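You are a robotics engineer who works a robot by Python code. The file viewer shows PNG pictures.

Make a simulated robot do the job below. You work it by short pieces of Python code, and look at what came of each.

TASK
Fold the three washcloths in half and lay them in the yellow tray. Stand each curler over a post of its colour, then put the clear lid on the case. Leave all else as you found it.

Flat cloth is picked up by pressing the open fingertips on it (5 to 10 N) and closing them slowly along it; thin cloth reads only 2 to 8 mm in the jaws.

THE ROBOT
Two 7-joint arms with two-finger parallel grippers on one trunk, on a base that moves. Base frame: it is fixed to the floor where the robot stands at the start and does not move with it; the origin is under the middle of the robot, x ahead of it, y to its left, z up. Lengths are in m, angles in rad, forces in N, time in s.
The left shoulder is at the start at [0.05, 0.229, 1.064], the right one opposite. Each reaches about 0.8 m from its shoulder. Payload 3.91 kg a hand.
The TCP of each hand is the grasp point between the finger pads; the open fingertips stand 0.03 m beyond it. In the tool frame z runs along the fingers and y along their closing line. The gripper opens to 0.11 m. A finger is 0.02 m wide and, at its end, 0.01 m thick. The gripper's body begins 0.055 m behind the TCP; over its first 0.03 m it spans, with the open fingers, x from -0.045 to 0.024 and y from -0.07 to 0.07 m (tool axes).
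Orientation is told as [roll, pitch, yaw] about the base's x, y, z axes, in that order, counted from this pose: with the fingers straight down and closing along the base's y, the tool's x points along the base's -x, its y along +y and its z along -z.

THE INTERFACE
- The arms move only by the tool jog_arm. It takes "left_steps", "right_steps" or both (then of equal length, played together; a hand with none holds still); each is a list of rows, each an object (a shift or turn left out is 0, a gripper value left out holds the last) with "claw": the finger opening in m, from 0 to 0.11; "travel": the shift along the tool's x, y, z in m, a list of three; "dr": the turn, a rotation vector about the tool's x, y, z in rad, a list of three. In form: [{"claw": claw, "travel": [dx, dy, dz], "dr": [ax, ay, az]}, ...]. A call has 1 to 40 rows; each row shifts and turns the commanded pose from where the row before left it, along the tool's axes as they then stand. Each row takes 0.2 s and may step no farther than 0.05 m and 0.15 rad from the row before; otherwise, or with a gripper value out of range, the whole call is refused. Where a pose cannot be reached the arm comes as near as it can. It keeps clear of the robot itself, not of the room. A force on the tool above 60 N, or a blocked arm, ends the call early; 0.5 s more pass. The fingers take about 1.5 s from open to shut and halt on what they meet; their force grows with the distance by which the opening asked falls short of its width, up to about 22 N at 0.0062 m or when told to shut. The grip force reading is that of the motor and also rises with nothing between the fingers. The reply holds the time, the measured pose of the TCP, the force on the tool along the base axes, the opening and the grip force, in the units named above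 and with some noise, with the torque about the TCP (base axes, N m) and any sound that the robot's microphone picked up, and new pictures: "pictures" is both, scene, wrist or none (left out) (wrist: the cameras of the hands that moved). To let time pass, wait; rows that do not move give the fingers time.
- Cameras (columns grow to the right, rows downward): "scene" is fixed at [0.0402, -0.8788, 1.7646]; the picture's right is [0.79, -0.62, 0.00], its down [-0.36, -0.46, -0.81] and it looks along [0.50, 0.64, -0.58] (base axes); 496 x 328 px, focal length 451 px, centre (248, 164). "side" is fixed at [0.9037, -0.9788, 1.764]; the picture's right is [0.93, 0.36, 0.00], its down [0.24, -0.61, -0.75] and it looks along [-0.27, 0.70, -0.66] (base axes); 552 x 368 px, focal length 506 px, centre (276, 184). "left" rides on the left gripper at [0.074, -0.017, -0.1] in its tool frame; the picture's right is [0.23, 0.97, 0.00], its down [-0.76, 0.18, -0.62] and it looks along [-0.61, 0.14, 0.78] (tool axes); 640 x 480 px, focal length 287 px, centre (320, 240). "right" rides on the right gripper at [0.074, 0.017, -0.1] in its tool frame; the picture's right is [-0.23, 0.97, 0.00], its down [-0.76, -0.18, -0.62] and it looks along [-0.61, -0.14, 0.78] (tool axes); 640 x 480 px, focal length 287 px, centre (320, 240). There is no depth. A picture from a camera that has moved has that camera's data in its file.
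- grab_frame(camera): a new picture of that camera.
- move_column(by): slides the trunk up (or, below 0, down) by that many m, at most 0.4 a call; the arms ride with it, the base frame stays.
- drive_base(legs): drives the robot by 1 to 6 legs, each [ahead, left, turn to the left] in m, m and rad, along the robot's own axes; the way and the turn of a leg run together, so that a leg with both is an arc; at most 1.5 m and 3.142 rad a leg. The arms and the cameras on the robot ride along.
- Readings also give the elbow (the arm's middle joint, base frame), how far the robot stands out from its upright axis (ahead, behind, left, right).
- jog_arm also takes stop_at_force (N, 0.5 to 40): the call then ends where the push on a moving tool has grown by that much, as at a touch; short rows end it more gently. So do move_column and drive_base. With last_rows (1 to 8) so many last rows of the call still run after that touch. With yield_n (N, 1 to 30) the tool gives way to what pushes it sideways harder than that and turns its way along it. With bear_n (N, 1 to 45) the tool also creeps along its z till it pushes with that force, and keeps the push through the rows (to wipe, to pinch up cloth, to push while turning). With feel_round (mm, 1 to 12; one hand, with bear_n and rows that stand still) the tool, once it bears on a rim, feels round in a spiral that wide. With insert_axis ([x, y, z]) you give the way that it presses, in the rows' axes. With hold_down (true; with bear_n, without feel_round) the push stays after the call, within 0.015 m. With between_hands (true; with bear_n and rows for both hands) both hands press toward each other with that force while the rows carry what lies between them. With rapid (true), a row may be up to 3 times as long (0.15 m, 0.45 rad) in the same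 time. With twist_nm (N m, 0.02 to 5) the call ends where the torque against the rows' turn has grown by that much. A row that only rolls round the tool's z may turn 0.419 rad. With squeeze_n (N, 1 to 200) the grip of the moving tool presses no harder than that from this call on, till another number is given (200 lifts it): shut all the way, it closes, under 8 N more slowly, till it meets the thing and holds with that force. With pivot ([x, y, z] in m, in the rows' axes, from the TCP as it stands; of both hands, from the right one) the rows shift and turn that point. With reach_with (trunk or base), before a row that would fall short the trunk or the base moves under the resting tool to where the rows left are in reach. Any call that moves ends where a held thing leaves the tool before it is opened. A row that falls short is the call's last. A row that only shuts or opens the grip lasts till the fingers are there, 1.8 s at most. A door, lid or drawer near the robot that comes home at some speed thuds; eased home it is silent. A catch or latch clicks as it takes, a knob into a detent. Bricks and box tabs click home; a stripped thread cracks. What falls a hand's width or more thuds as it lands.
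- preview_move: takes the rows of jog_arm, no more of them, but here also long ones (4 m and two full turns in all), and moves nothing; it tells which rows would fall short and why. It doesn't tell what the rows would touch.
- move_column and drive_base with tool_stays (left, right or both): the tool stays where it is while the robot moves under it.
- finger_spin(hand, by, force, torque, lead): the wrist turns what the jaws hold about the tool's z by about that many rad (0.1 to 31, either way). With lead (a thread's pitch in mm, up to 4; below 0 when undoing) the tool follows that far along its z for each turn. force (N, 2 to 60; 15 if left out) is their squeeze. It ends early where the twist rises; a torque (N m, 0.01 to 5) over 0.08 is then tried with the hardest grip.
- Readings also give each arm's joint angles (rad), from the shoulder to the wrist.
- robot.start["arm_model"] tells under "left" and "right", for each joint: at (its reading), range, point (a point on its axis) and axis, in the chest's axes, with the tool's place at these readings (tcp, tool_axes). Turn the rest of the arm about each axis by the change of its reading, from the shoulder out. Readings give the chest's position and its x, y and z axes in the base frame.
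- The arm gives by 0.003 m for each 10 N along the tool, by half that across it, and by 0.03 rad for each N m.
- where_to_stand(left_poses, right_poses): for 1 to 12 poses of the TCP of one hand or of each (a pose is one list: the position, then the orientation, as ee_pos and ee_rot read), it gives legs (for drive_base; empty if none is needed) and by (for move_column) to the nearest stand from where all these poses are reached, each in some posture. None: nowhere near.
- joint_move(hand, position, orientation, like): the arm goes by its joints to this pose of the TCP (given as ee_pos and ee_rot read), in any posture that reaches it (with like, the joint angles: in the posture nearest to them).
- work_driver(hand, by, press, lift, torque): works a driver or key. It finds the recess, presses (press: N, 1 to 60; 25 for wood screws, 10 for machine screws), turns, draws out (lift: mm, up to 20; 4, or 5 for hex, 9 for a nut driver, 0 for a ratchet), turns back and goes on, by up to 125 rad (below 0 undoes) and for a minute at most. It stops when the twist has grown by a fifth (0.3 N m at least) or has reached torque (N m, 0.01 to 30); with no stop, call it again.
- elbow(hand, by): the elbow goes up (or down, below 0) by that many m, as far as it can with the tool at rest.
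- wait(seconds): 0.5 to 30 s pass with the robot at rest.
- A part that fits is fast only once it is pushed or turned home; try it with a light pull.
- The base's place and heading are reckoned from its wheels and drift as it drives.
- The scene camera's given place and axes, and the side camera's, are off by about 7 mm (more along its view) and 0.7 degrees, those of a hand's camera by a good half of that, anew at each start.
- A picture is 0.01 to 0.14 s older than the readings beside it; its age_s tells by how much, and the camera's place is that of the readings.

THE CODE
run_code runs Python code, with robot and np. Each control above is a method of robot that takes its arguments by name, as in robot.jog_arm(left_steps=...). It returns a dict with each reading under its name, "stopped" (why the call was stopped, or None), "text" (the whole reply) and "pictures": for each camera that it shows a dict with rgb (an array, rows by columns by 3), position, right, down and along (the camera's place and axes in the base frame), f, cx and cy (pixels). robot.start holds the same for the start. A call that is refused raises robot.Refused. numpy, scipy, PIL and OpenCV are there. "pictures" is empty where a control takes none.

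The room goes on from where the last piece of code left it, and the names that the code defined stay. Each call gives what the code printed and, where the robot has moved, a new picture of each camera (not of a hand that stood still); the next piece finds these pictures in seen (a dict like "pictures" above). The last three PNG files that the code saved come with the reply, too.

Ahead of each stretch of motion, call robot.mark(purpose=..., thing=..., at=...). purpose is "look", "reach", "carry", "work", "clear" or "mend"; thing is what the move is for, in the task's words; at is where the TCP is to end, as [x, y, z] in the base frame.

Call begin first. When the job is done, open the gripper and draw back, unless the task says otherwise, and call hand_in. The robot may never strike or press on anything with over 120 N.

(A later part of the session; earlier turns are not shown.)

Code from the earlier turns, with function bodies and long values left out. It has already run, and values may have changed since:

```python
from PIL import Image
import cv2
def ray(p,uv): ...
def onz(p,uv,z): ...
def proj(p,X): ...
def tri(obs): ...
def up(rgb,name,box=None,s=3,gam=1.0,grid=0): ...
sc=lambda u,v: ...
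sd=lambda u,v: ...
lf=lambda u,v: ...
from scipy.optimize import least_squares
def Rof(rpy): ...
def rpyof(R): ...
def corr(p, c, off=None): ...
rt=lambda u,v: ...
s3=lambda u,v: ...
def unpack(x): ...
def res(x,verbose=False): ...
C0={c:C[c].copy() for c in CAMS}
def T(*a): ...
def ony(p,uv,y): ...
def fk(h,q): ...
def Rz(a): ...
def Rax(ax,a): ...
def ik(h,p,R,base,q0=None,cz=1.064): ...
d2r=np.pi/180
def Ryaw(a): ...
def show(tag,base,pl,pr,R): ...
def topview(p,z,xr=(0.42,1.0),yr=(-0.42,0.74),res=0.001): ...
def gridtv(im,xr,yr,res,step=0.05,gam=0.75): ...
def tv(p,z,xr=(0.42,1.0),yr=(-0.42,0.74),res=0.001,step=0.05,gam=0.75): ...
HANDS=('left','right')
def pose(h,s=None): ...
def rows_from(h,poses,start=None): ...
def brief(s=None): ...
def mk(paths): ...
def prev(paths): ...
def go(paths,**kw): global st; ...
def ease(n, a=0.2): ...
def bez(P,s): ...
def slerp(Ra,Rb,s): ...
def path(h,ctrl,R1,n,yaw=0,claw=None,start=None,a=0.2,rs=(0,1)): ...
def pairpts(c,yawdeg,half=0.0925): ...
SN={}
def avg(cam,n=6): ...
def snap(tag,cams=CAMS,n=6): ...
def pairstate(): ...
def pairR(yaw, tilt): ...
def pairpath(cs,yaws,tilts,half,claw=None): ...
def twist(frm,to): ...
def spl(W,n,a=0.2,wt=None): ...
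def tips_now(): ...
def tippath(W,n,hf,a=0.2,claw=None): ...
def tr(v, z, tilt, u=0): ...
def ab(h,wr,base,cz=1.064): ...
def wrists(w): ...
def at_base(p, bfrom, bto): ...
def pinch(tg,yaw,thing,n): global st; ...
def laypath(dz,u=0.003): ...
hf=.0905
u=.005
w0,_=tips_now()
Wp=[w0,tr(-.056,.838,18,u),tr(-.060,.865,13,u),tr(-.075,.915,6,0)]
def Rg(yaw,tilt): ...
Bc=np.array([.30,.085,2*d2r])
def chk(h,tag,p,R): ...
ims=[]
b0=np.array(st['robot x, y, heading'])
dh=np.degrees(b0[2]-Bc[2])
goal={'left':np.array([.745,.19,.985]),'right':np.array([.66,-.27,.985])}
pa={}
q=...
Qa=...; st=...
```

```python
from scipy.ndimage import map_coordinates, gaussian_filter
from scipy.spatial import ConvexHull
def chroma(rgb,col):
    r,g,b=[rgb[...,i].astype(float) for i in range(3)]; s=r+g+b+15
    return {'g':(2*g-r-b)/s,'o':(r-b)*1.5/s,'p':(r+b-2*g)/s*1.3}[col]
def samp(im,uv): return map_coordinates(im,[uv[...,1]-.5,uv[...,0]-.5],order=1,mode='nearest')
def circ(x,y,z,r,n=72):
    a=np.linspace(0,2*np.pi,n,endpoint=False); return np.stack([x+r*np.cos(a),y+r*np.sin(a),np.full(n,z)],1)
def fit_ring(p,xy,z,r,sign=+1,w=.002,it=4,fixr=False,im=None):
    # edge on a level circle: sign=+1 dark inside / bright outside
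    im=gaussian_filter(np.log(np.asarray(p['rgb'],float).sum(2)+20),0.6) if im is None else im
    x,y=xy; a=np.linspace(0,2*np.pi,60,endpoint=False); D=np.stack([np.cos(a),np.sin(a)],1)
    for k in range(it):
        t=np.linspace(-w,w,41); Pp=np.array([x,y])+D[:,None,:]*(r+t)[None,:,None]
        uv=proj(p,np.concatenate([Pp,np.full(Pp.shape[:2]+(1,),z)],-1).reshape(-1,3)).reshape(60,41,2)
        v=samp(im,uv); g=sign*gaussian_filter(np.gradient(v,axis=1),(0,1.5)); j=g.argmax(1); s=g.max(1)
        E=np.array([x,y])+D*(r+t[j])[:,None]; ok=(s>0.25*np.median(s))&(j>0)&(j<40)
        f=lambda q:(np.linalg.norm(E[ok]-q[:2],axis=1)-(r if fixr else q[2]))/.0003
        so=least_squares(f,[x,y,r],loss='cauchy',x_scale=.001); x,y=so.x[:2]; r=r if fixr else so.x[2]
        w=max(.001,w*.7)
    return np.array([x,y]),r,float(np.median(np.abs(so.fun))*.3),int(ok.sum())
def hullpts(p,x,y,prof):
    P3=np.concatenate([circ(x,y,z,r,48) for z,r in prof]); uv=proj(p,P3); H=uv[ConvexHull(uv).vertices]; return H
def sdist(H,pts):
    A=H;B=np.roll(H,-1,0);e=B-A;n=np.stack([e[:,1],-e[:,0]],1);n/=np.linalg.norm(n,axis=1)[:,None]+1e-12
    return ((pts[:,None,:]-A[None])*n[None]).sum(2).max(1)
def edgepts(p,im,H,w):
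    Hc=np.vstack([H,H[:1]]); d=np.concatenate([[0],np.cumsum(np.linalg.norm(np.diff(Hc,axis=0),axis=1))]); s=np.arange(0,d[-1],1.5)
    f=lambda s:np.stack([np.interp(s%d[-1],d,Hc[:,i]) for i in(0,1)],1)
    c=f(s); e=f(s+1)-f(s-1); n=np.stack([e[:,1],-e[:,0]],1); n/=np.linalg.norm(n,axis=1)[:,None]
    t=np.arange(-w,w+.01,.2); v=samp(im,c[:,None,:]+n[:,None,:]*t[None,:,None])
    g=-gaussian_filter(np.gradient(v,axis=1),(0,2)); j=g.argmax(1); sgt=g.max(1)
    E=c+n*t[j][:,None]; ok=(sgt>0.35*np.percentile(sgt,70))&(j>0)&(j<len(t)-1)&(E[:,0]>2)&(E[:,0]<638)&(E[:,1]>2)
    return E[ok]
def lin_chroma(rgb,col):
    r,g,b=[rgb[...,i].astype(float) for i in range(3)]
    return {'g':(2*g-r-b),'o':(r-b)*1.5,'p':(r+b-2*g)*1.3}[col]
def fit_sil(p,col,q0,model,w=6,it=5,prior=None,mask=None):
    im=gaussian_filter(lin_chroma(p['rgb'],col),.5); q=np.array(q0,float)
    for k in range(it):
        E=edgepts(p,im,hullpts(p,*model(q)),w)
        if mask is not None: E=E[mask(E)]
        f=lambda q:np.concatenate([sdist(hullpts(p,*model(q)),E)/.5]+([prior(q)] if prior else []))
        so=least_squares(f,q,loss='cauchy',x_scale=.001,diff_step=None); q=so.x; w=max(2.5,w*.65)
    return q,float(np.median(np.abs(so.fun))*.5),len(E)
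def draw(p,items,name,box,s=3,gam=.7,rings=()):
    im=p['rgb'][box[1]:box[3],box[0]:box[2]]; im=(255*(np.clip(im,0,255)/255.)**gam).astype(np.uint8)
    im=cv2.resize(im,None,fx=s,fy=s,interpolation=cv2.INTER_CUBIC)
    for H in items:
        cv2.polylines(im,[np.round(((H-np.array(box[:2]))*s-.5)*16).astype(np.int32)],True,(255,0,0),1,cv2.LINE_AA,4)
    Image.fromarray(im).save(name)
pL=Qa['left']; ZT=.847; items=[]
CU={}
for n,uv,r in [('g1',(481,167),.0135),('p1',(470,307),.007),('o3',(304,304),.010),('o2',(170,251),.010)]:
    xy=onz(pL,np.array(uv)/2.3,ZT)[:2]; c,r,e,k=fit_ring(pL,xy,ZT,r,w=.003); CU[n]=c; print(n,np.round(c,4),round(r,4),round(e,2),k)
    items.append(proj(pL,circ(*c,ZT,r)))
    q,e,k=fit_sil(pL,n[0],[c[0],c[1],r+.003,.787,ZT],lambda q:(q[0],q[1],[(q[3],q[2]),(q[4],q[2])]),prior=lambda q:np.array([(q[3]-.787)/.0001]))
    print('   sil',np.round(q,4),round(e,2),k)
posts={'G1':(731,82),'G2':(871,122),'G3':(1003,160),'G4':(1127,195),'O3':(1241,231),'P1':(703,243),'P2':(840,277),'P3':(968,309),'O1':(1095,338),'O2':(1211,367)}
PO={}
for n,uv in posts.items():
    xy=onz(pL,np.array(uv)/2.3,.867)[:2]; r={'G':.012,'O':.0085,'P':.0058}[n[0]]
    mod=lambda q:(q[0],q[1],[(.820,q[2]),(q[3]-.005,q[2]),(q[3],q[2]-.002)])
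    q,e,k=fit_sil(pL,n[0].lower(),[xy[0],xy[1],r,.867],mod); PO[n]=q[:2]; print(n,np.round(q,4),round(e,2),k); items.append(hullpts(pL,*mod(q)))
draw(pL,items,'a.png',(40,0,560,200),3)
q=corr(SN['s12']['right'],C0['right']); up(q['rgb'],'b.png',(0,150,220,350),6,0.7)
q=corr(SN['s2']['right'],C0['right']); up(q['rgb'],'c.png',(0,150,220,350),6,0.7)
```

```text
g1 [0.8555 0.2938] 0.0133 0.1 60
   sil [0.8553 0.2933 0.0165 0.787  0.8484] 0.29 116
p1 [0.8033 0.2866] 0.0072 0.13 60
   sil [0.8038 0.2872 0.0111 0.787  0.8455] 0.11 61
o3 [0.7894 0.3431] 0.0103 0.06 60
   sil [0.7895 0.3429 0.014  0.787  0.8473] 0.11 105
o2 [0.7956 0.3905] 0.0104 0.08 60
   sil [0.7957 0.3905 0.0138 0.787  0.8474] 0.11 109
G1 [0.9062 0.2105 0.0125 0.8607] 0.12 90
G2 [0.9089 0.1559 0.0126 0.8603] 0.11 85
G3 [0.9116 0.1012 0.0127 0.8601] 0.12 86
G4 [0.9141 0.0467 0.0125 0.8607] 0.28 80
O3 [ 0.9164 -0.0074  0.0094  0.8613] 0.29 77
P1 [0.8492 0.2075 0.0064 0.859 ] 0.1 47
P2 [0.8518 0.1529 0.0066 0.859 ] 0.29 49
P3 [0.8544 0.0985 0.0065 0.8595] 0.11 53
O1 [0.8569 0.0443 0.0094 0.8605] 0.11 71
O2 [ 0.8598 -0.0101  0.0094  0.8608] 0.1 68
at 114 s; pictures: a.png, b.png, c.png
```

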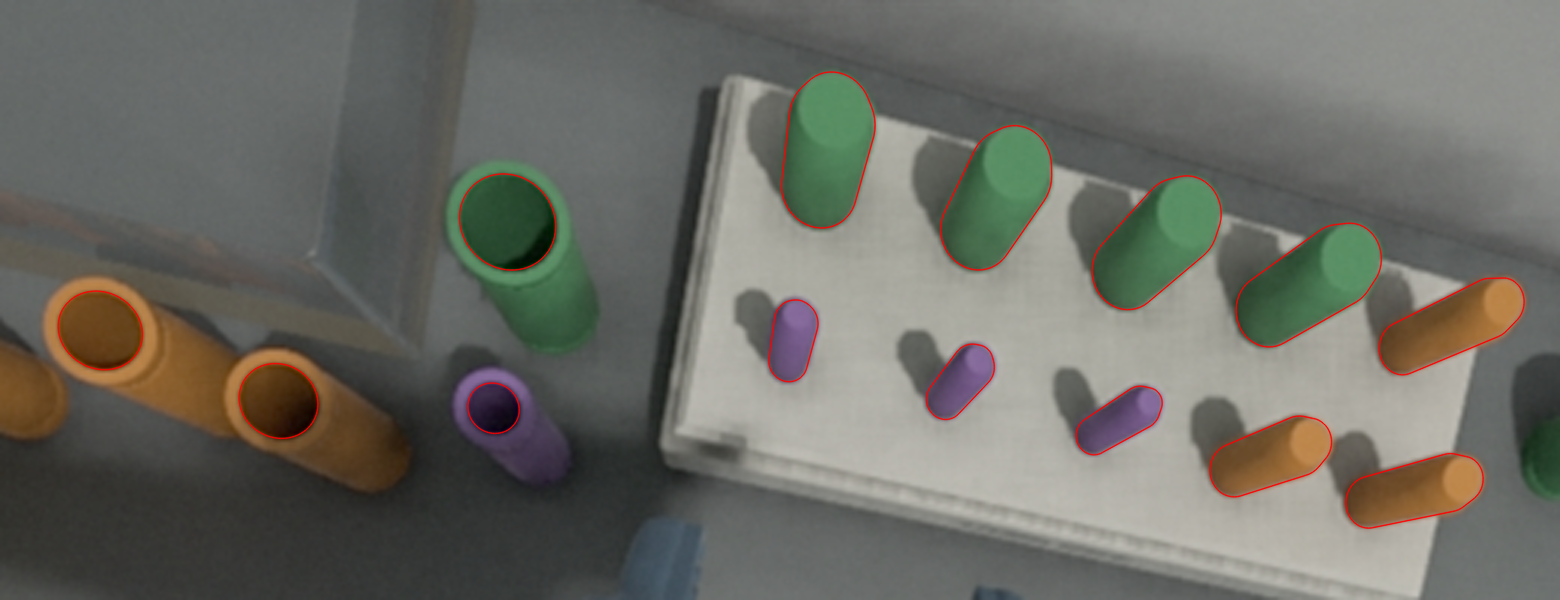

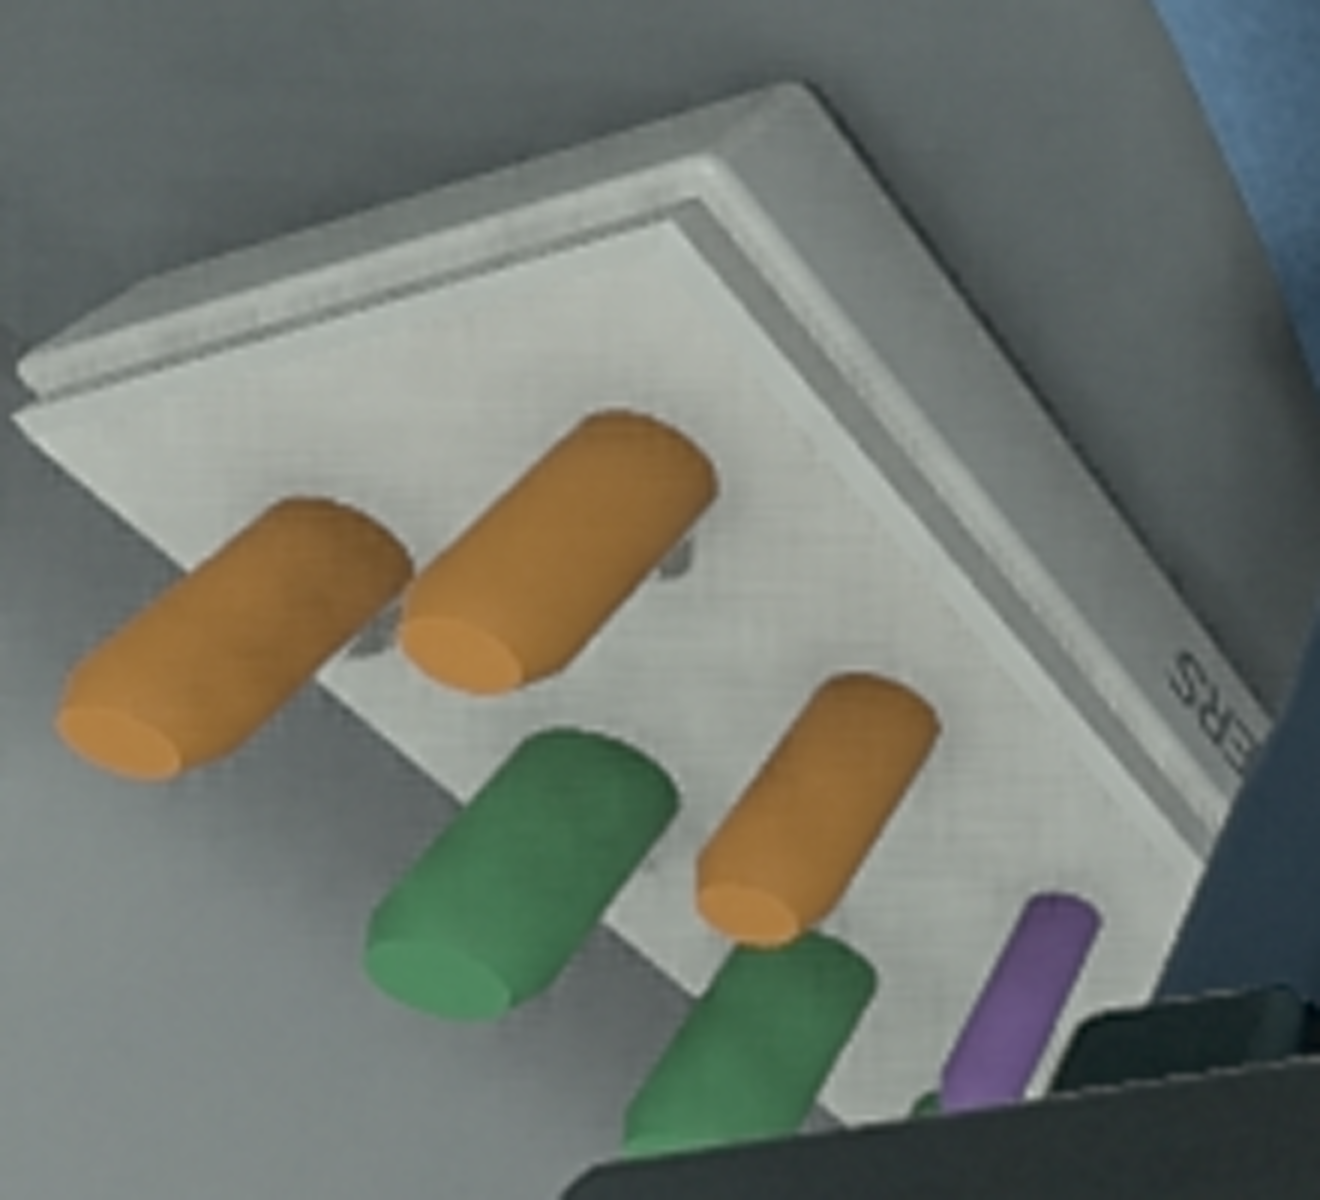

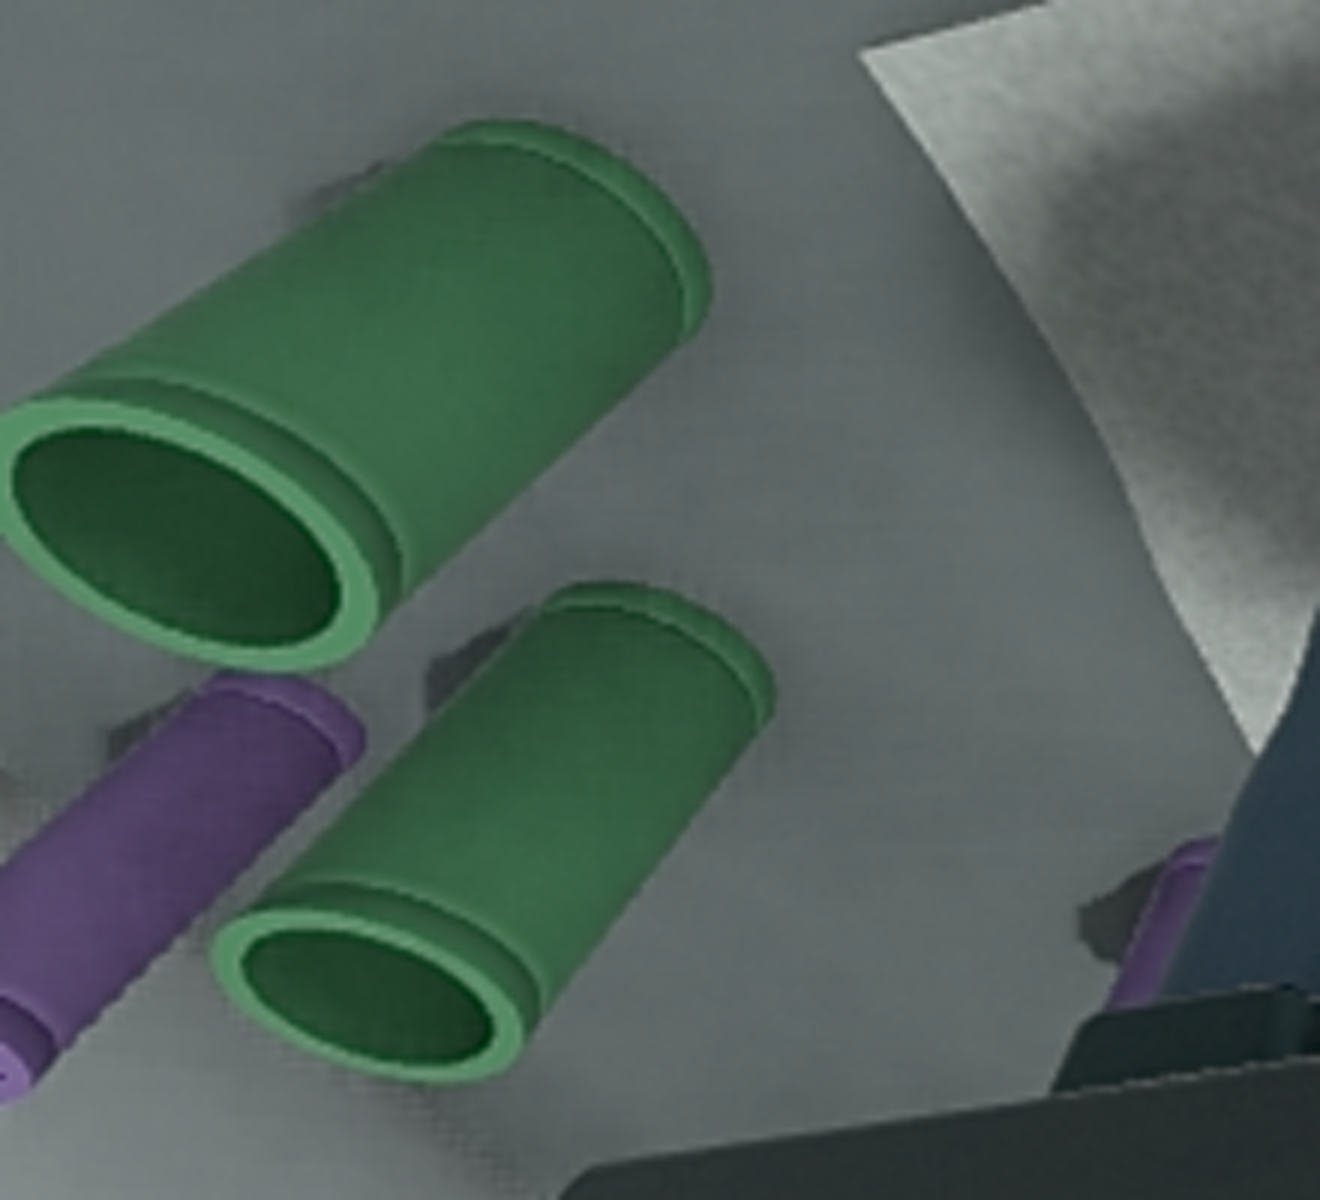

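```python
RG=Rg(3,35); RO={'g':.017,'o':.014,'p':.011}; RI={'g':.0135,'o':.0105,'p':.0075}; RP={'G':.0125,'O':.0095,'P':.0065}
def tcp_for(xy,ztop,R=RG): return np.array([xy[0],xy[1],ztop-.009])-.018*R[:,2]
def cam(h,n=6,tag=None):
    p=avg(h,n)
    if tag: SN[tag]={h:p,'st':st}
    return corr(p,C0[h])
robot.mark(purpose='reach',thing='green curler',at=[float(v) for v in tcp_for(CU['g1'],ZT)])
e=tcp_for(CU['g1'],ZT)+[0,0,.042]
pa={'left':path('left',[e+[-.01,-.01,.06],e],RG,10,claw=.047)}
if prev(pa):
    go(pa); p1_=cam('left',tag='c1'); items=[]
    for n in('g1','p1','o3','o2'):
        c,r,e_,k=fit_ring(p1_,CU[n],ZT,RI[n[0]],w=.003); print(n,np.round(c,4),np.round(c-CU[n],4),round(r,4),round(e_,2),k); items.append(proj(p1_,circ(*c,ZT,r)))
    for n in PO:
        mod=lambda q:(q[0],q[1],[(.820,q[2]),(q[3]-.005,q[2]),(q[3],q[2]-.002)])
        try:
            q,e_,k=fit_sil(p1_,n[0].lower(),[*PO[n],RP[n[0]],.8605],mod); print(n,np.round(q,4),np.round(q[:2]-PO[n],4),round(e_,2),k); items.append(hullpts(p1_,*mod(q)))
        except Exception as ex: print(n,ex)
    draw(p1_,items,'a.png',(0,0,640,340),2.3)
```

```text
left_steps 10 max step 0.0264 0.001
every row is in reach
t 116.3 stopped None base [0.299, 0.0876, 0.03] chest [0.3008, 0.0852, 1.0628]
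  left [0.8454, 0.2932, 0.8945] [   0.3   35.  -177. ] F [0.1, -0.1, -0.3] w 0.0472 gf 0.0 q [1.902, 0.752, -2.035, 1.873, -2.018, 1.04, 1.311] el [0.566, 0.522, 1.1321]
  right [0.6595, -0.2709, 0.9849] [ 1.000e-01  1.480e+01 -1.774e+02] F [-0.2, 0.2, -1.2] w 0.0472 gf 0.1 q [-0.07, 1.592, 0.463, 2.234, -1.471, 1.663, 0.663] el [0.3871, -0.4511, 1.077]
  > left joints allow a turn about the tool's z of: [4.538, -1.745]
g1 [0.8564 0.295 ] [0.0009 0.0012] 0.0133 0.1 60
p1 [0.8042 0.2883] [0.0009 0.0017] 0.0079 0.2 47
o3 [0.789  0.3431] [-0.0004 -0.    ] 0.0115 0.4 38
o2 [0.7964 0.3909] [0.0009 0.0003] 0.0108 0.08 33
G1 [0.9046 0.2101 0.0126 0.861 ] [-0.0016 -0.0004] 0.28 117
G2 [0.9071 0.1565 0.0125 0.8615] [-0.0018  0.0005] 0.3 132
G3 [0.9099 0.102  0.0125 0.8607] [-0.0017  0.0008] 0.3 120
G4 [0.9127 0.0492 0.0123 0.9973] [-0.0014  0.0024] 0.16 57
numpy/_core/fromnumeric.py:3860: RuntimeWarning: Mean of empty slice.
  return _methods._mean(a, axis=axis, dtype=dtype,
numpy/_core/_methods.py:144: RuntimeWarning: invalid value encountered in scalar divide
  ret = ret.dtype.type(ret / rcount)
O3 [ 0.9164 -0.0074  0.0095  0.8605] [0. 0.] nan 0
P1 [0.8482 0.2051 0.0067 0.8563] [-0.001  -0.0024] 0.12 67
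P2 [0.851  0.1543 0.0065 0.8614] [-0.0009  0.0014] 0.12 92
P3 [0.8538 0.1009 0.0065 0.8619] [-0.0006  0.0024] 0.12 102
O1 [0.8563 0.0552 0.0092 0.9361] [-0.0006  0.0109] 0.1 67
O2 [ 0.9161 -0.1667  0.1785  0.8605] [ 0.0563 -0.1566] 0.8 34
at 116 s; pictures: scene, left, side, a.png
```

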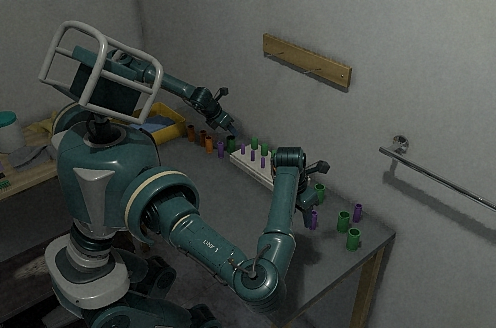

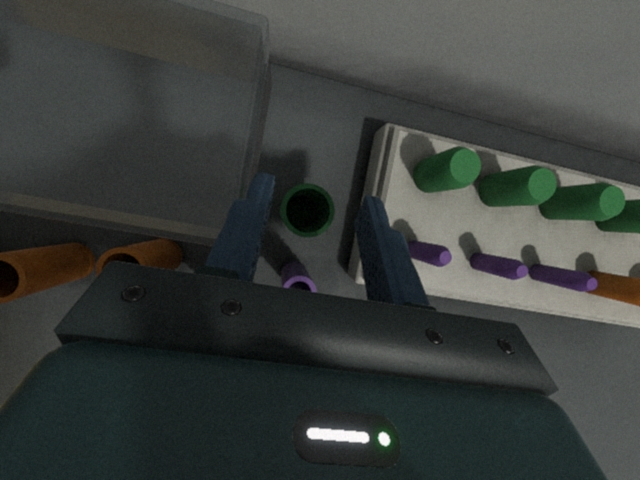

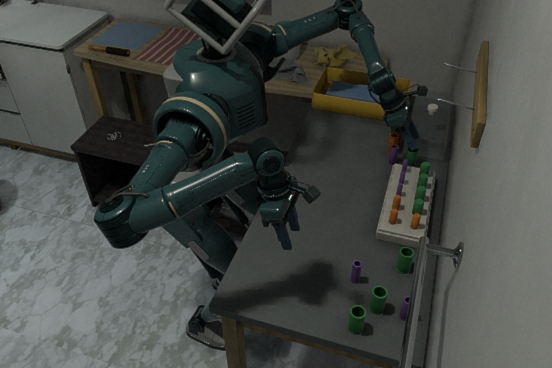

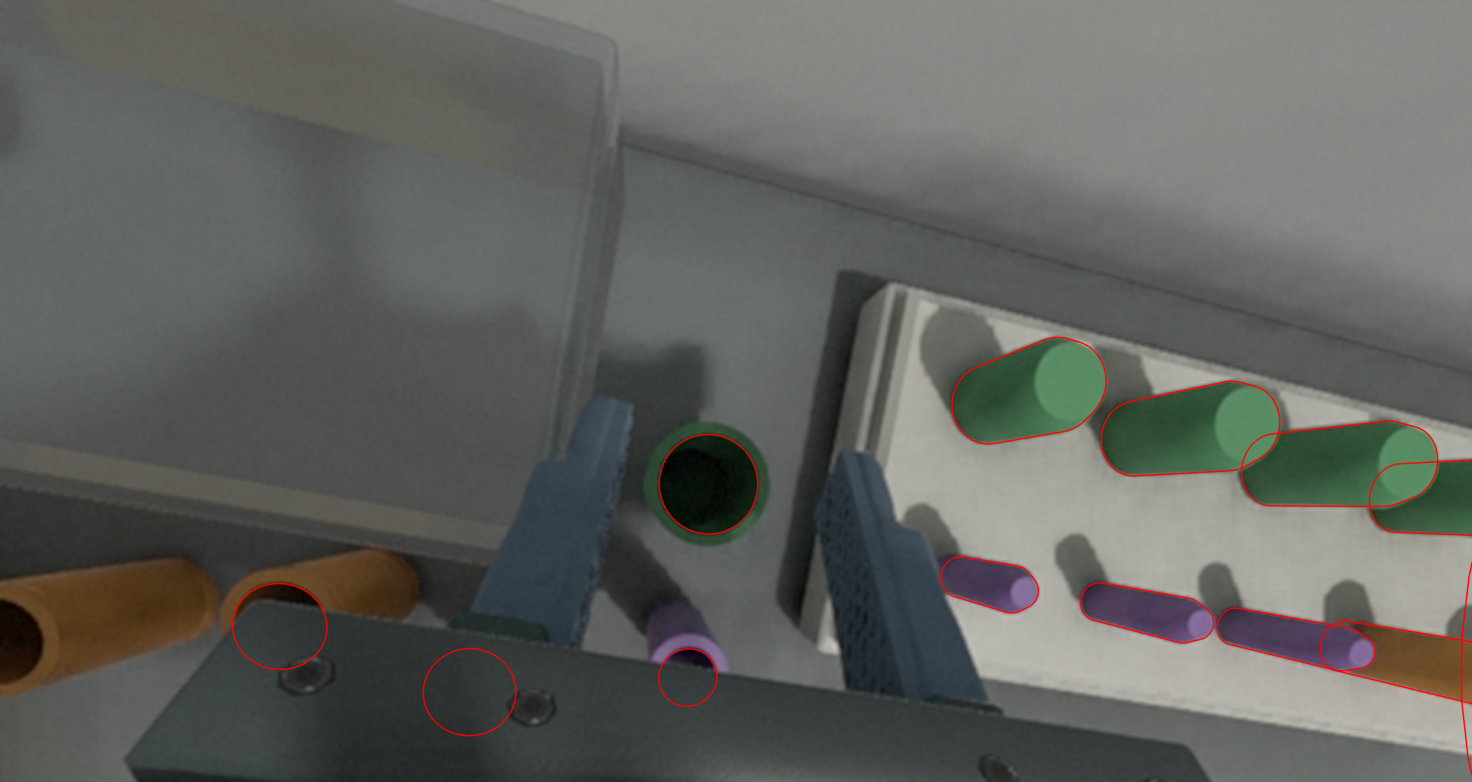

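```python
ZB=.8215; ZP=.8615
def grab(h,xy,col,R=RG):
    global st
    e=tcp_for(xy,ZT,R); pa={h:path(h,[e],R,5,a=.4)}
    go(pa,stop_at_force=None) if False else go(pa)
    st=robot.jog_arm(**{h+'_steps':[{'claw':0.0}]},squeeze_n=12); brief()
    return abs(st[h+'_gripper_width']-2*RO[col]+.001)<.0035
def held(h,col,p,ztop):
    # top ring of the held curler, in tool axes
    t,R=pose(h); xy=(t+.018*R[:,2])[:2]
    c,r,e,k=fit_ring(p,xy,ztop,RI[col],w=.003)
    print('held ring',np.round(c,4),'vs nominal',np.round(c-xy,4),'r',round(r,4),round(e,2),k)
    return c,r
c,r,_,_=fit_ring(p1_,CU['g1'],ZT,RI['g'],w=.003)
ok=grab('left',c,'g'); print(ok)
pg=cam('left',tag='c2'); tg_=pose('left')[0]; c_,r_=held('left','g',pg,ZT)
draw(pg,[proj(pg,circ(*c_,ZT,r_))],'a.png',(160,100,480,340),4,.6)
```

```text
t 117.7 stopped None base [0.299, 0.0876, 0.03] chest [0.3008, 0.0853, 1.063]
  left [0.8461, 0.2943, 0.8531] [   0.2   35.  -177. ] F [0.3, -0.2, -0.1] w 0.0472 gf 0.1 q [1.826, 0.737, -2.075, 1.854, -2.121, 0.984, 1.379] el [0.5739, 0.518, 1.115]
  right [0.6595, -0.2708, 0.9849] [ 1.000e-01  1.480e+01 -1.774e+02] F [-0.2, 0.2, -1.1] w 0.0472 gf 0.1 q [-0.07, 1.592, 0.463, 2.234, -1.471, 1.663, 0.663] el [0.3871, -0.4511, 1.077]
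  > left joints allow a turn about the tool's z of: [4.538, -1.745]
t 118.9 stopped None base [0.299, 0.0876, 0.03] chest [0.3007, 0.0852, 1.063]
  left [0.8462, 0.294, 0.8532] [  -0.5   35.  -176.9] F [0.0, 0.0, -0.3] w 0.0333 gf 10.8 q [1.826, 0.728, -2.075, 1.852, -2.122, 1.0, 1.388] el [0.5751, 0.5159, 1.115]
  right [0.6595, -0.2709, 0.9849] [ 1.000e-01  1.480e+01 -1.774e+02] F [-0.2, 0.3, -1.3] w 0.0472 gf 0.0 q [-0.07, 1.592, 0.463, 2.234, -1.471, 1.663, 0.663] el [0.3871, -0.4511, 1.077]
  > left joints allow a turn about the tool's z of: [4.538, -1.745]
True
held ring [0.8559 0.2947] vs nominal [-0.0006 -0.    ] r 0.0133 0.11 53
at 119 s; pictures: scene, left, side, a.png
```

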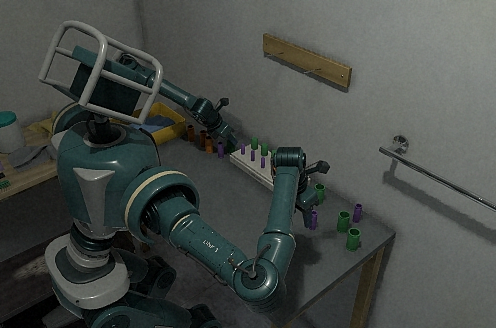

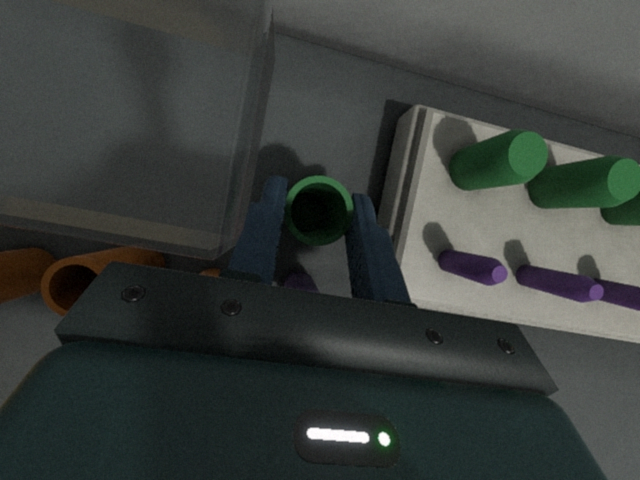

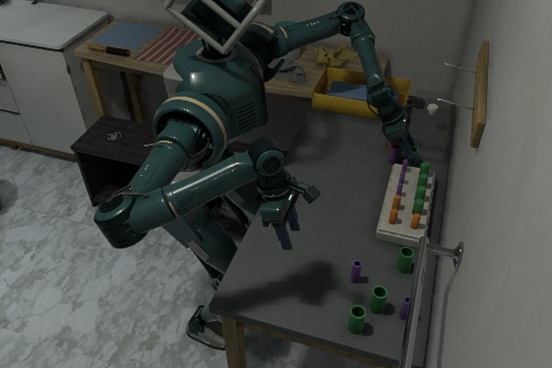

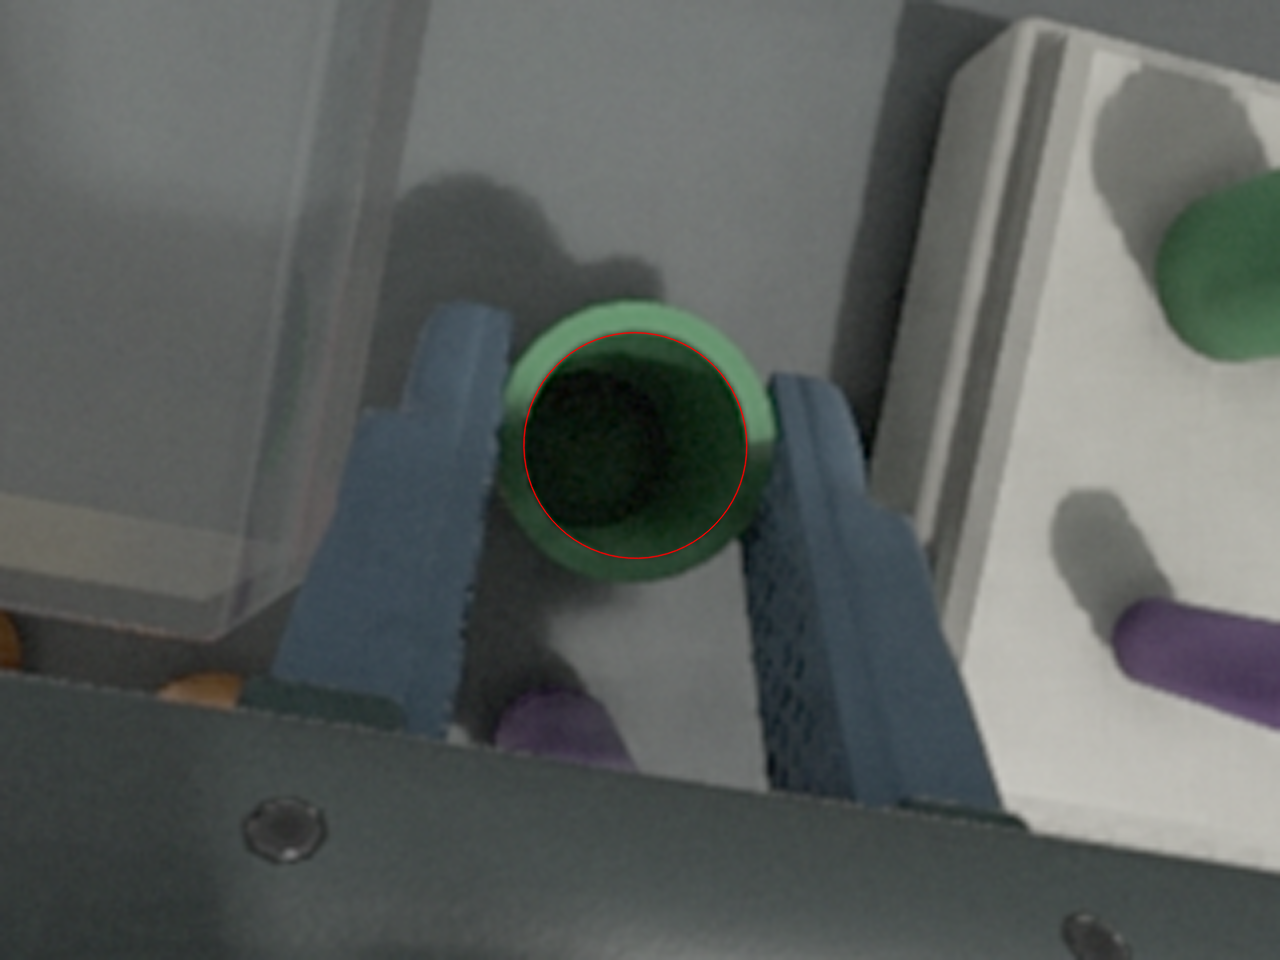

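```python
cp0=pL['position']; sc_=(cp0[2]-ZB)/(cp0[2]-.820)
raw={n:cp0[:2]+(PO[n]-cp0[:2])*sc_ for n in PO}
IJ={'G1':(1,0),'G2':(1,1),'G3':(1,2),'G4':(1,3),'O3':(1,4),'P1':(0,0),'P2':(0,1),'P3':(0,2),'O1':(0,3),'O2':(0,4)}
def gridp(g,n): i,j=IJ[n]; return g[:2]+Rz(g[2])[:2,:2]@np.array([(i-.5)*g[3],(2-j)*g[4]])
so=least_squares(lambda g:np.concatenate([gridp(g,n)-raw[n] for n in raw]),[.88,.1,.05,.057,.0545],x_scale=.01); GR=so.x; print(GR,np.degrees(GR[2]),np.abs(so.fun).max())
POST={n:gridp(GR,n) for n in IJ}; done={}
def sppath(h,W,R,n,a=.25,claw=None):
    Pp=spl([pose(h)[0]]+list(W),n,a); Ra=pose(h)[1]
    return {h:[(p,slerp(Ra,R,min(1,(i+1)/max(1,n-2))),claw) for i,p in enumerate(Pp)]}
def postprof(n): r=RP[n[0]]; return [(ZB,r),(ZP-.006,r),(ZP,r-.0023)]
def measure_posts(h,p,names,off=np.zeros(2)):
    out={};items=[]
    for n in names:
        mod=lambda q:(q[0],q[1],postprof(n))
        try: q,e,k=fit_sil(p,n[0].lower(),POST[n]+off,mod,w=5)
        except Exception as ex: continue
        out[n]=q-POST[n]; items.append(hullpts(p,*mod(q))); print('  ',n,np.round(out[n]*1000,1),round(e,2),k)
    return out,items
def hover_report(h,post,names,dz):
    p=cam(h,tag='h'+post); t,R=pose(h); ztop=t[2]-dz+(ZT-.7865)
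    c,r=held(h,post[0].lower(),p,ztop)
    o,items=measure_posts(h,p,names)
    items+=[proj(p,circ(*c,ztop,r)),proj(p,circ(*c,ztop-.0605,r))]
    m=np.median(list(o.values()),axis=0); print('post',POST[post]+m,'needed shift mm',np.round((POST[post]+m-c)*1000,1))
    draw(p,items,'a.png',(120,60,520,360),3.5,.55)
    Image.fromarray(np.clip(255*(np.clip(cv2.resize(p['rgb'][160:260,270:370],None,fx=9,fy=9,interpolation=cv2.INTER_CUBIC),0,255)/120)**.6,0,255).astype(np.uint8)).save('b.png')
    return POST[post]+m-c
def carry(h,post,oxy,dz,peak=.878,via=None,n=None,off=np.zeros(2)):
    t=pose(h)[0]; e=np.array([*(POST[post]+off-oxy),ZP+.007+dz]); d=e[:2]-t[:2]; L=np.linalg.norm(d); dn=d/L
    W=[t+[0,0,.03],np.array([*(t[:2]+dn*.006),.862+dz]),np.array([*(t[:2]+dn*.025),peak+dz])]
    if via is not None: W+=[np.array([*v,peak+dz+.003]) for v in via]; dn=(e[:2]-np.array(via[-1])); dn/=np.linalg.norm(dn)
    W+=[np.array([*(e[:2]-dn*.012),peak+dz]),e]
    Lp=np.linalg.norm(np.diff(np.array([t]+W),axis=0),axis=1).sum()
    return sppath(h,W,RG,n or int(Lp/.021)+5)
oxy=c_-tg_[:2]; dz=tg_[2]-.7865; print(oxy,dz)
pa=carry('left','G1',oxy,dz)
robot.mark(purpose='carry',thing='green curler',at=[*map(float,POST['G1']-oxy),float(ZB+dz)])
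if prev(pa):
    go(pa); sh=hover_report('left','G1',['G2','G3','P1','P2'],dz)
```

```text
[0.8822459  0.10054983 0.04783214 0.05677685 0.05422927] 2.740579911560857 0.00025586421940415605
[0.00969799 0.00070896] 0.06669999999999998
left_steps 13 max step 0.0184 0.001
every row is in reach
t 121.9 stopped None base [0.299, 0.0876, 0.03] chest [0.3008, 0.0852, 1.0632]
  left [0.8949, 0.2093, 0.9358] [ 1.000e-01  3.520e+01 -1.771e+02] F [0.6, -0.2, -0.4] w 0.0333 gf 10.7 q [1.911, 0.45, -1.957, 1.587, -1.862, 1.094, 1.274] el [0.6129, 0.4431, 1.152]
  right [0.6595, -0.2709, 0.9849] [ 1.000e-01  1.480e+01 -1.774e+02] F [0.0, 0.2, -1.2] w 0.0472 gf 0.0 q [-0.07, 1.592, 0.461, 2.234, -1.473, 1.663, 0.663] el [0.3871, -0.4511, 1.077]
  > left joints allow a turn about the tool's z of: [4.189, -1.745]
held ring [0.9047 0.2096] vs nominal [-0.0006 -0.0002] r 0.0133 0.1 54
   G2 [-2.2 -1.4] 0.46 45
   G3 [-1.1 -0.7] 0.28 76
   P1 [-0.6 -0.2] 0.11 28
   P2 [ 0.3 -0.1] 0.46 21
post [0.90455918 0.20978378] needed shift mm [-0.1  0.2]
at 122 s; pictures: scene, left, side, a.png, b.png
```

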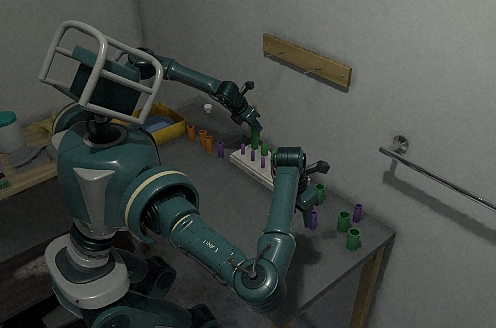

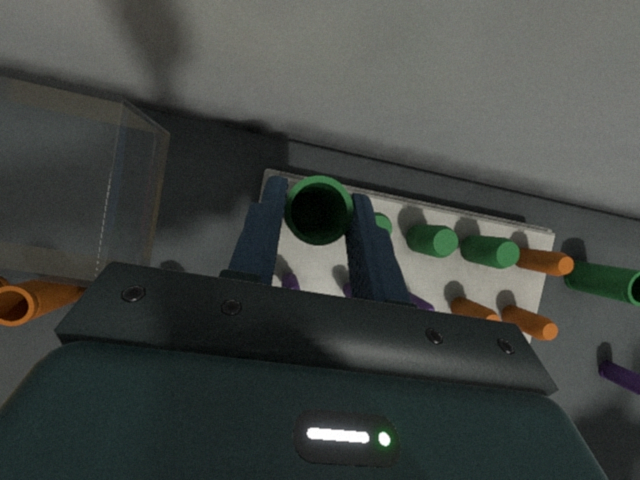

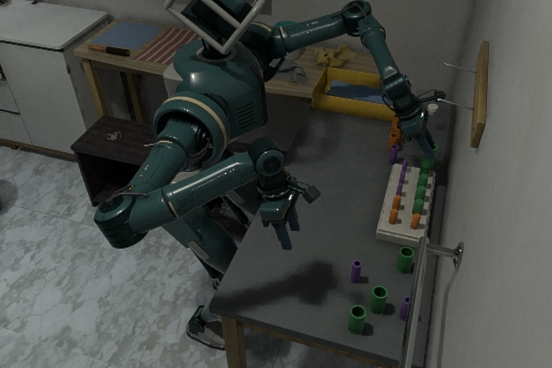

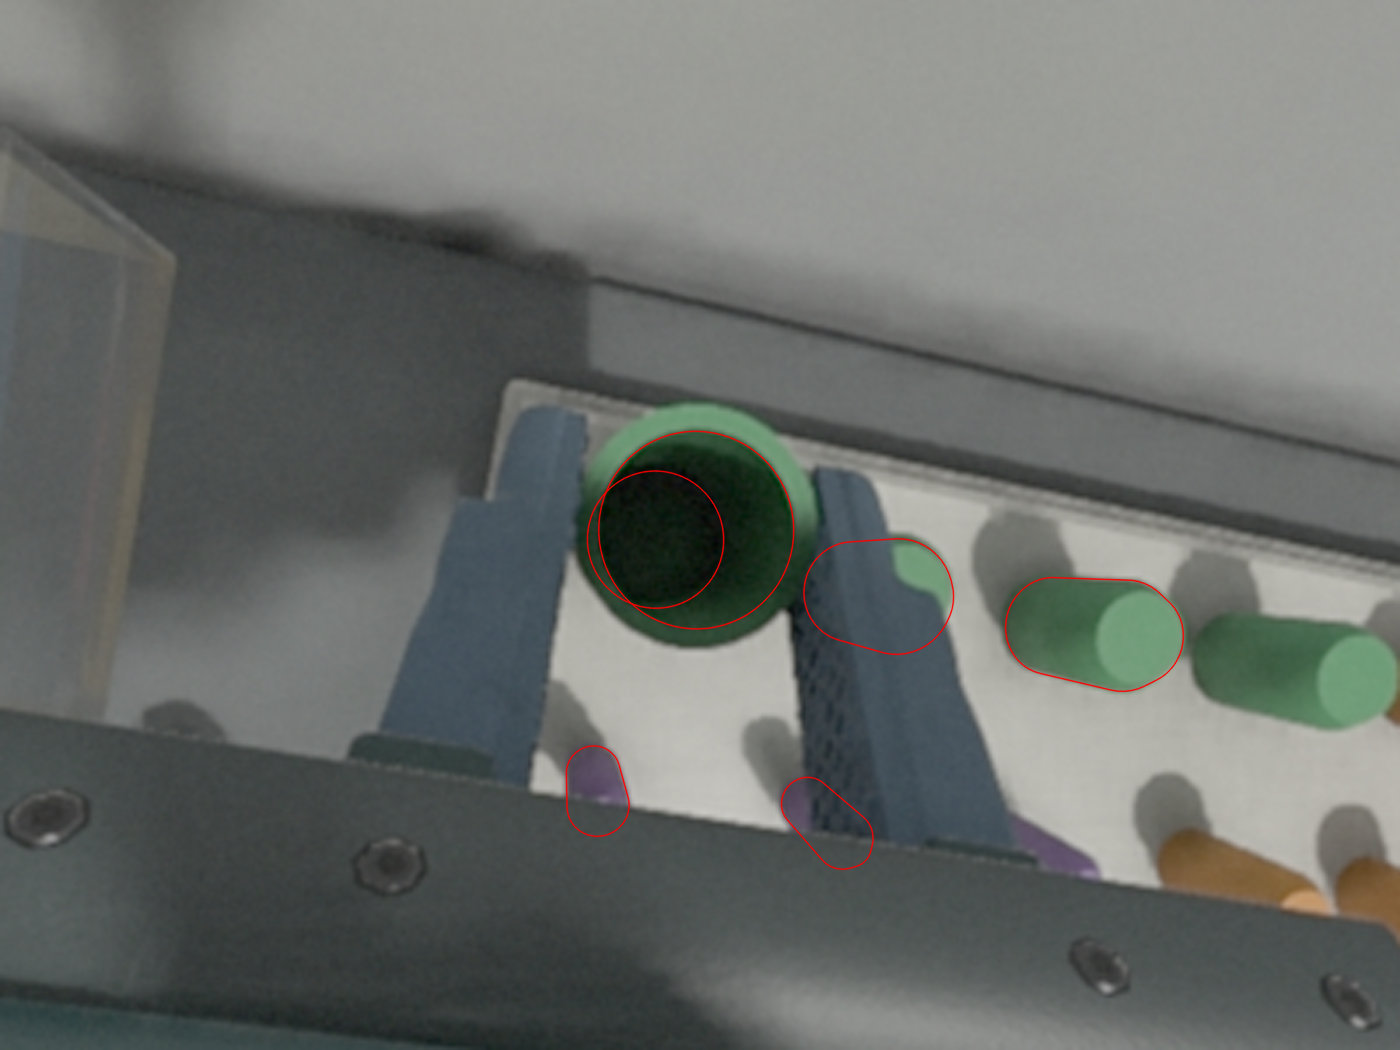

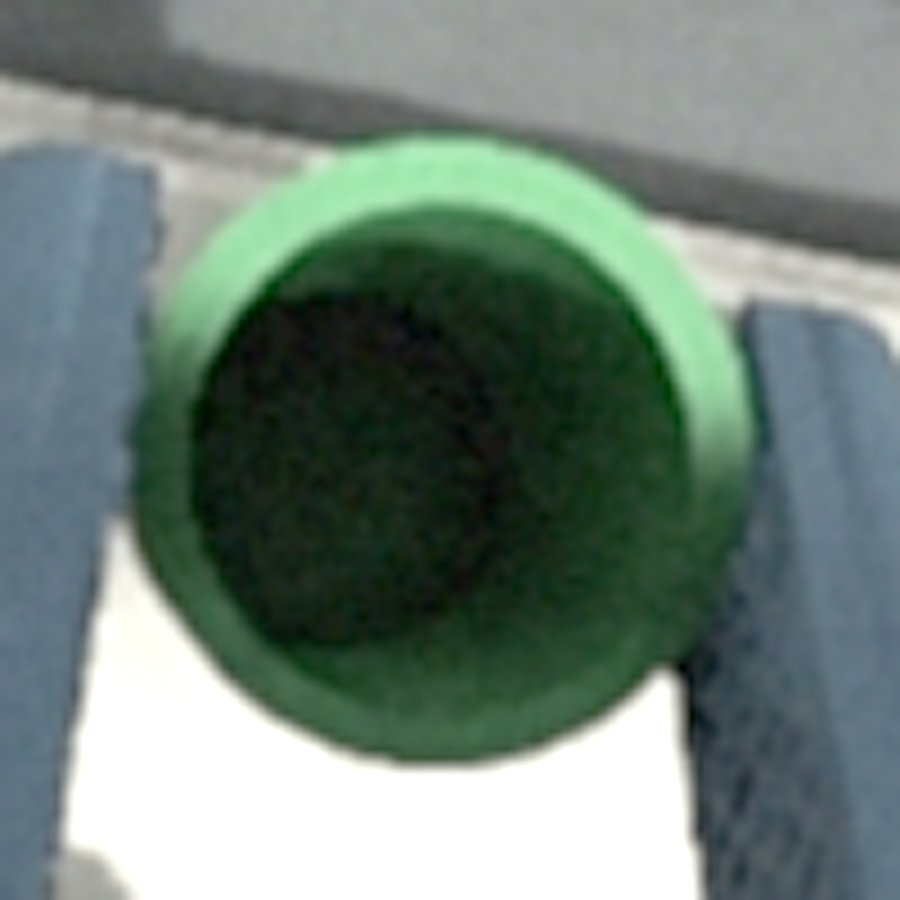

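```python
def insert(h,sh,dz,f=4):
    t,R=pose(h); e=np.array([t[0]+sh[0],t[1]+sh[1],ZB+dz-.0015])
    W=[np.array([e[0],e[1],t[2]-.003])]; n=int(np.ceil((W[0][2]-e[2])/.005))
    W+=[W[0]+(e-W[0])*(i+1)/n for i in range(n)]
    go({h:[(w,RG,None) for w in W]},stop_at_force=f)
    zb=pose(h)[0][2]-dz; print('curler bottom z',round(zb,4)); return zb
zb=insert('left',sh,dz)
```

```text
t 124.6 stopped stopped in row 11 (left hand): the force on the tool changed by as much as was asked; the commanded pose now lies on the row's line, as far along as the tool got base [0.299, 0.0876, 0.03] chest [0.3007, 0.0852, 1.0631]
  left [0.8943, 0.2095, 0.894] [ 1.000e-01  3.490e+01 -1.771e+02] F [-0.6, -0.1, 0.5] w 0.0333 gf 10.9 q [1.836, 0.445, -1.983, 1.588, -1.946, 1.052, 1.328] el [0.62, 0.441, 1.1309]
  right [0.6594, -0.2709, 0.9848] [ 1.000e-01  1.480e+01 -1.774e+02] F [0.1, 0.4, -0.7] w 0.0472 gf 0.1 q [-0.07, 1.592, 0.463, 2.234, -1.471, 1.663, 0.663] el [0.3871, -0.4511, 1.077]
  > left joints allow a turn about the tool's z of: [4.363, -1.745]
  > stopped in row 11 (left hand): the force on the tool changed by as much as was asked; the commanded pose now lies on the row's line, as far along as the tool got
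curler bottom z 0.8273
at 125 s; pictures: scene, left, side
```

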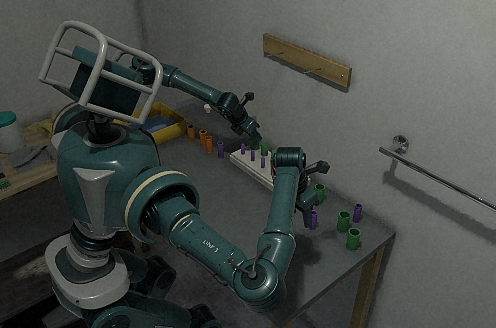

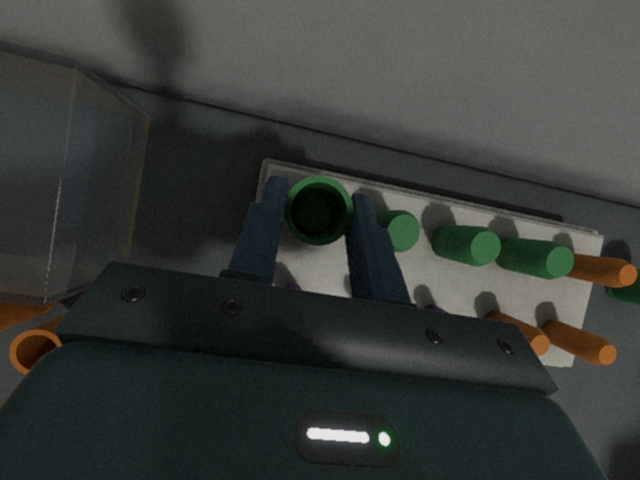

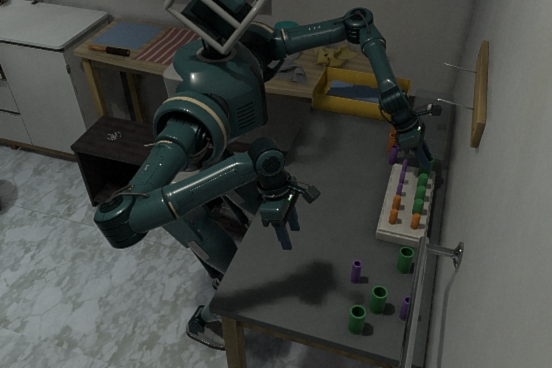

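```python
pb_=cam('left',tag='c3'); t=pose('left')[0]; c1,r1=held('left','g',pb_,t[2]-dz+.0605)
robot.mark(purpose='clear',thing='green curler',at=[float(t[0]-.01),float(t[1]),float(t[2]+.04)])
st=robot.jog_arm(left_steps=[{'claw':.042}]); brief()
pc_=cam('left',tag='c4'); t=pose('left')[0]; c2,r2=held('left','g',pc_,t[2]-dz+.0605)
print('drop estimate mm',(pb_['position'][2]-(t[2]-dz+.0605))*(r1/r2-1)*1000)
draw(pc_,[],'a.png',(200,120,440,320),5,.55)
# heights from several views
views=[corr(SN[k]['left'],C0['left']) for k in('c0','c1','c2','hG1','c3')]
for n,vs in(('G3',[0,3,4]),('G2',[0,1]),('P2',[0,1,2]),('G1',[0,1,2])):
    Es=[]
    for v in vs:
        p=views[v]; mod=lambda q:(q[0],q[1],[(q[2],RP[n[0]]),(q[3]-.006,RP[n[0]]),(q[3],RP[n[0]]-.0023)])
        im=gaussian_filter(lin_chroma(p['rgb'],n[0].lower()),.5); Es.append(edgepts(p,im,hullpts(p,*mod([*POST[n],ZB,ZP])),4))
    f=lambda q:np.concatenate([sdist(hullpts(views[v],*mod(q)),E)/.5 for v,E in zip(vs,Es)])
    so=least_squares(f,[*POST[n],ZB,ZP],loss='cauchy',x_scale=.001); print(n,np.round(so.x,4),np.median(np.abs(so.fun))*.5)
```

```text
held ring [0.9042 0.2101] vs nominal [-0.0004  0.0001] r 0.0133 0.09 52
t 125.2 stopped None base [0.299, 0.0876, 0.03] chest [0.3007, 0.0852, 1.0632]
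  left [0.8957, 0.21, 0.8941] [ 1.000e-01  3.490e+01 -1.771e+02] F [0.4, 0.0, -0.3] w 0.0422 gf 0.1 q [1.834, 0.443, -1.981, 1.581, -1.943, 1.051, 1.323] el [0.62, 0.441, 1.1309]
  right [0.6595, -0.2709, 0.9849] [ 1.000e-01  1.480e+01 -1.774e+02] F [0.2, 0.4, -0.7] w 0.0472 gf 0.0 q [-0.07, 1.592, 0.461, 2.234, -1.471, 1.663, 0.663] el [0.3871, -0.4511, 1.077]
  > left joints allow a turn about the tool's z of: [4.363, -1.745]
held ring [0.9031 0.2098] vs nominal [-0.0028 -0.0007] r 0.0132 0.09 60
drop estimate mm 0.5386087717008735
G3 [0.909  0.103  0.824  0.8643] 0.34927737211045534
G2 [0.9071 0.1566 0.8209 0.862 ] 0.32693691824809806
P2 [0.8509 0.1536 0.8195 0.8616] 0.28221858526277555
G1 [0.904  0.2106 0.8214 0.8627] 0.45362798162757434
at 125 s; pictures: scene, left, side, a.png
```

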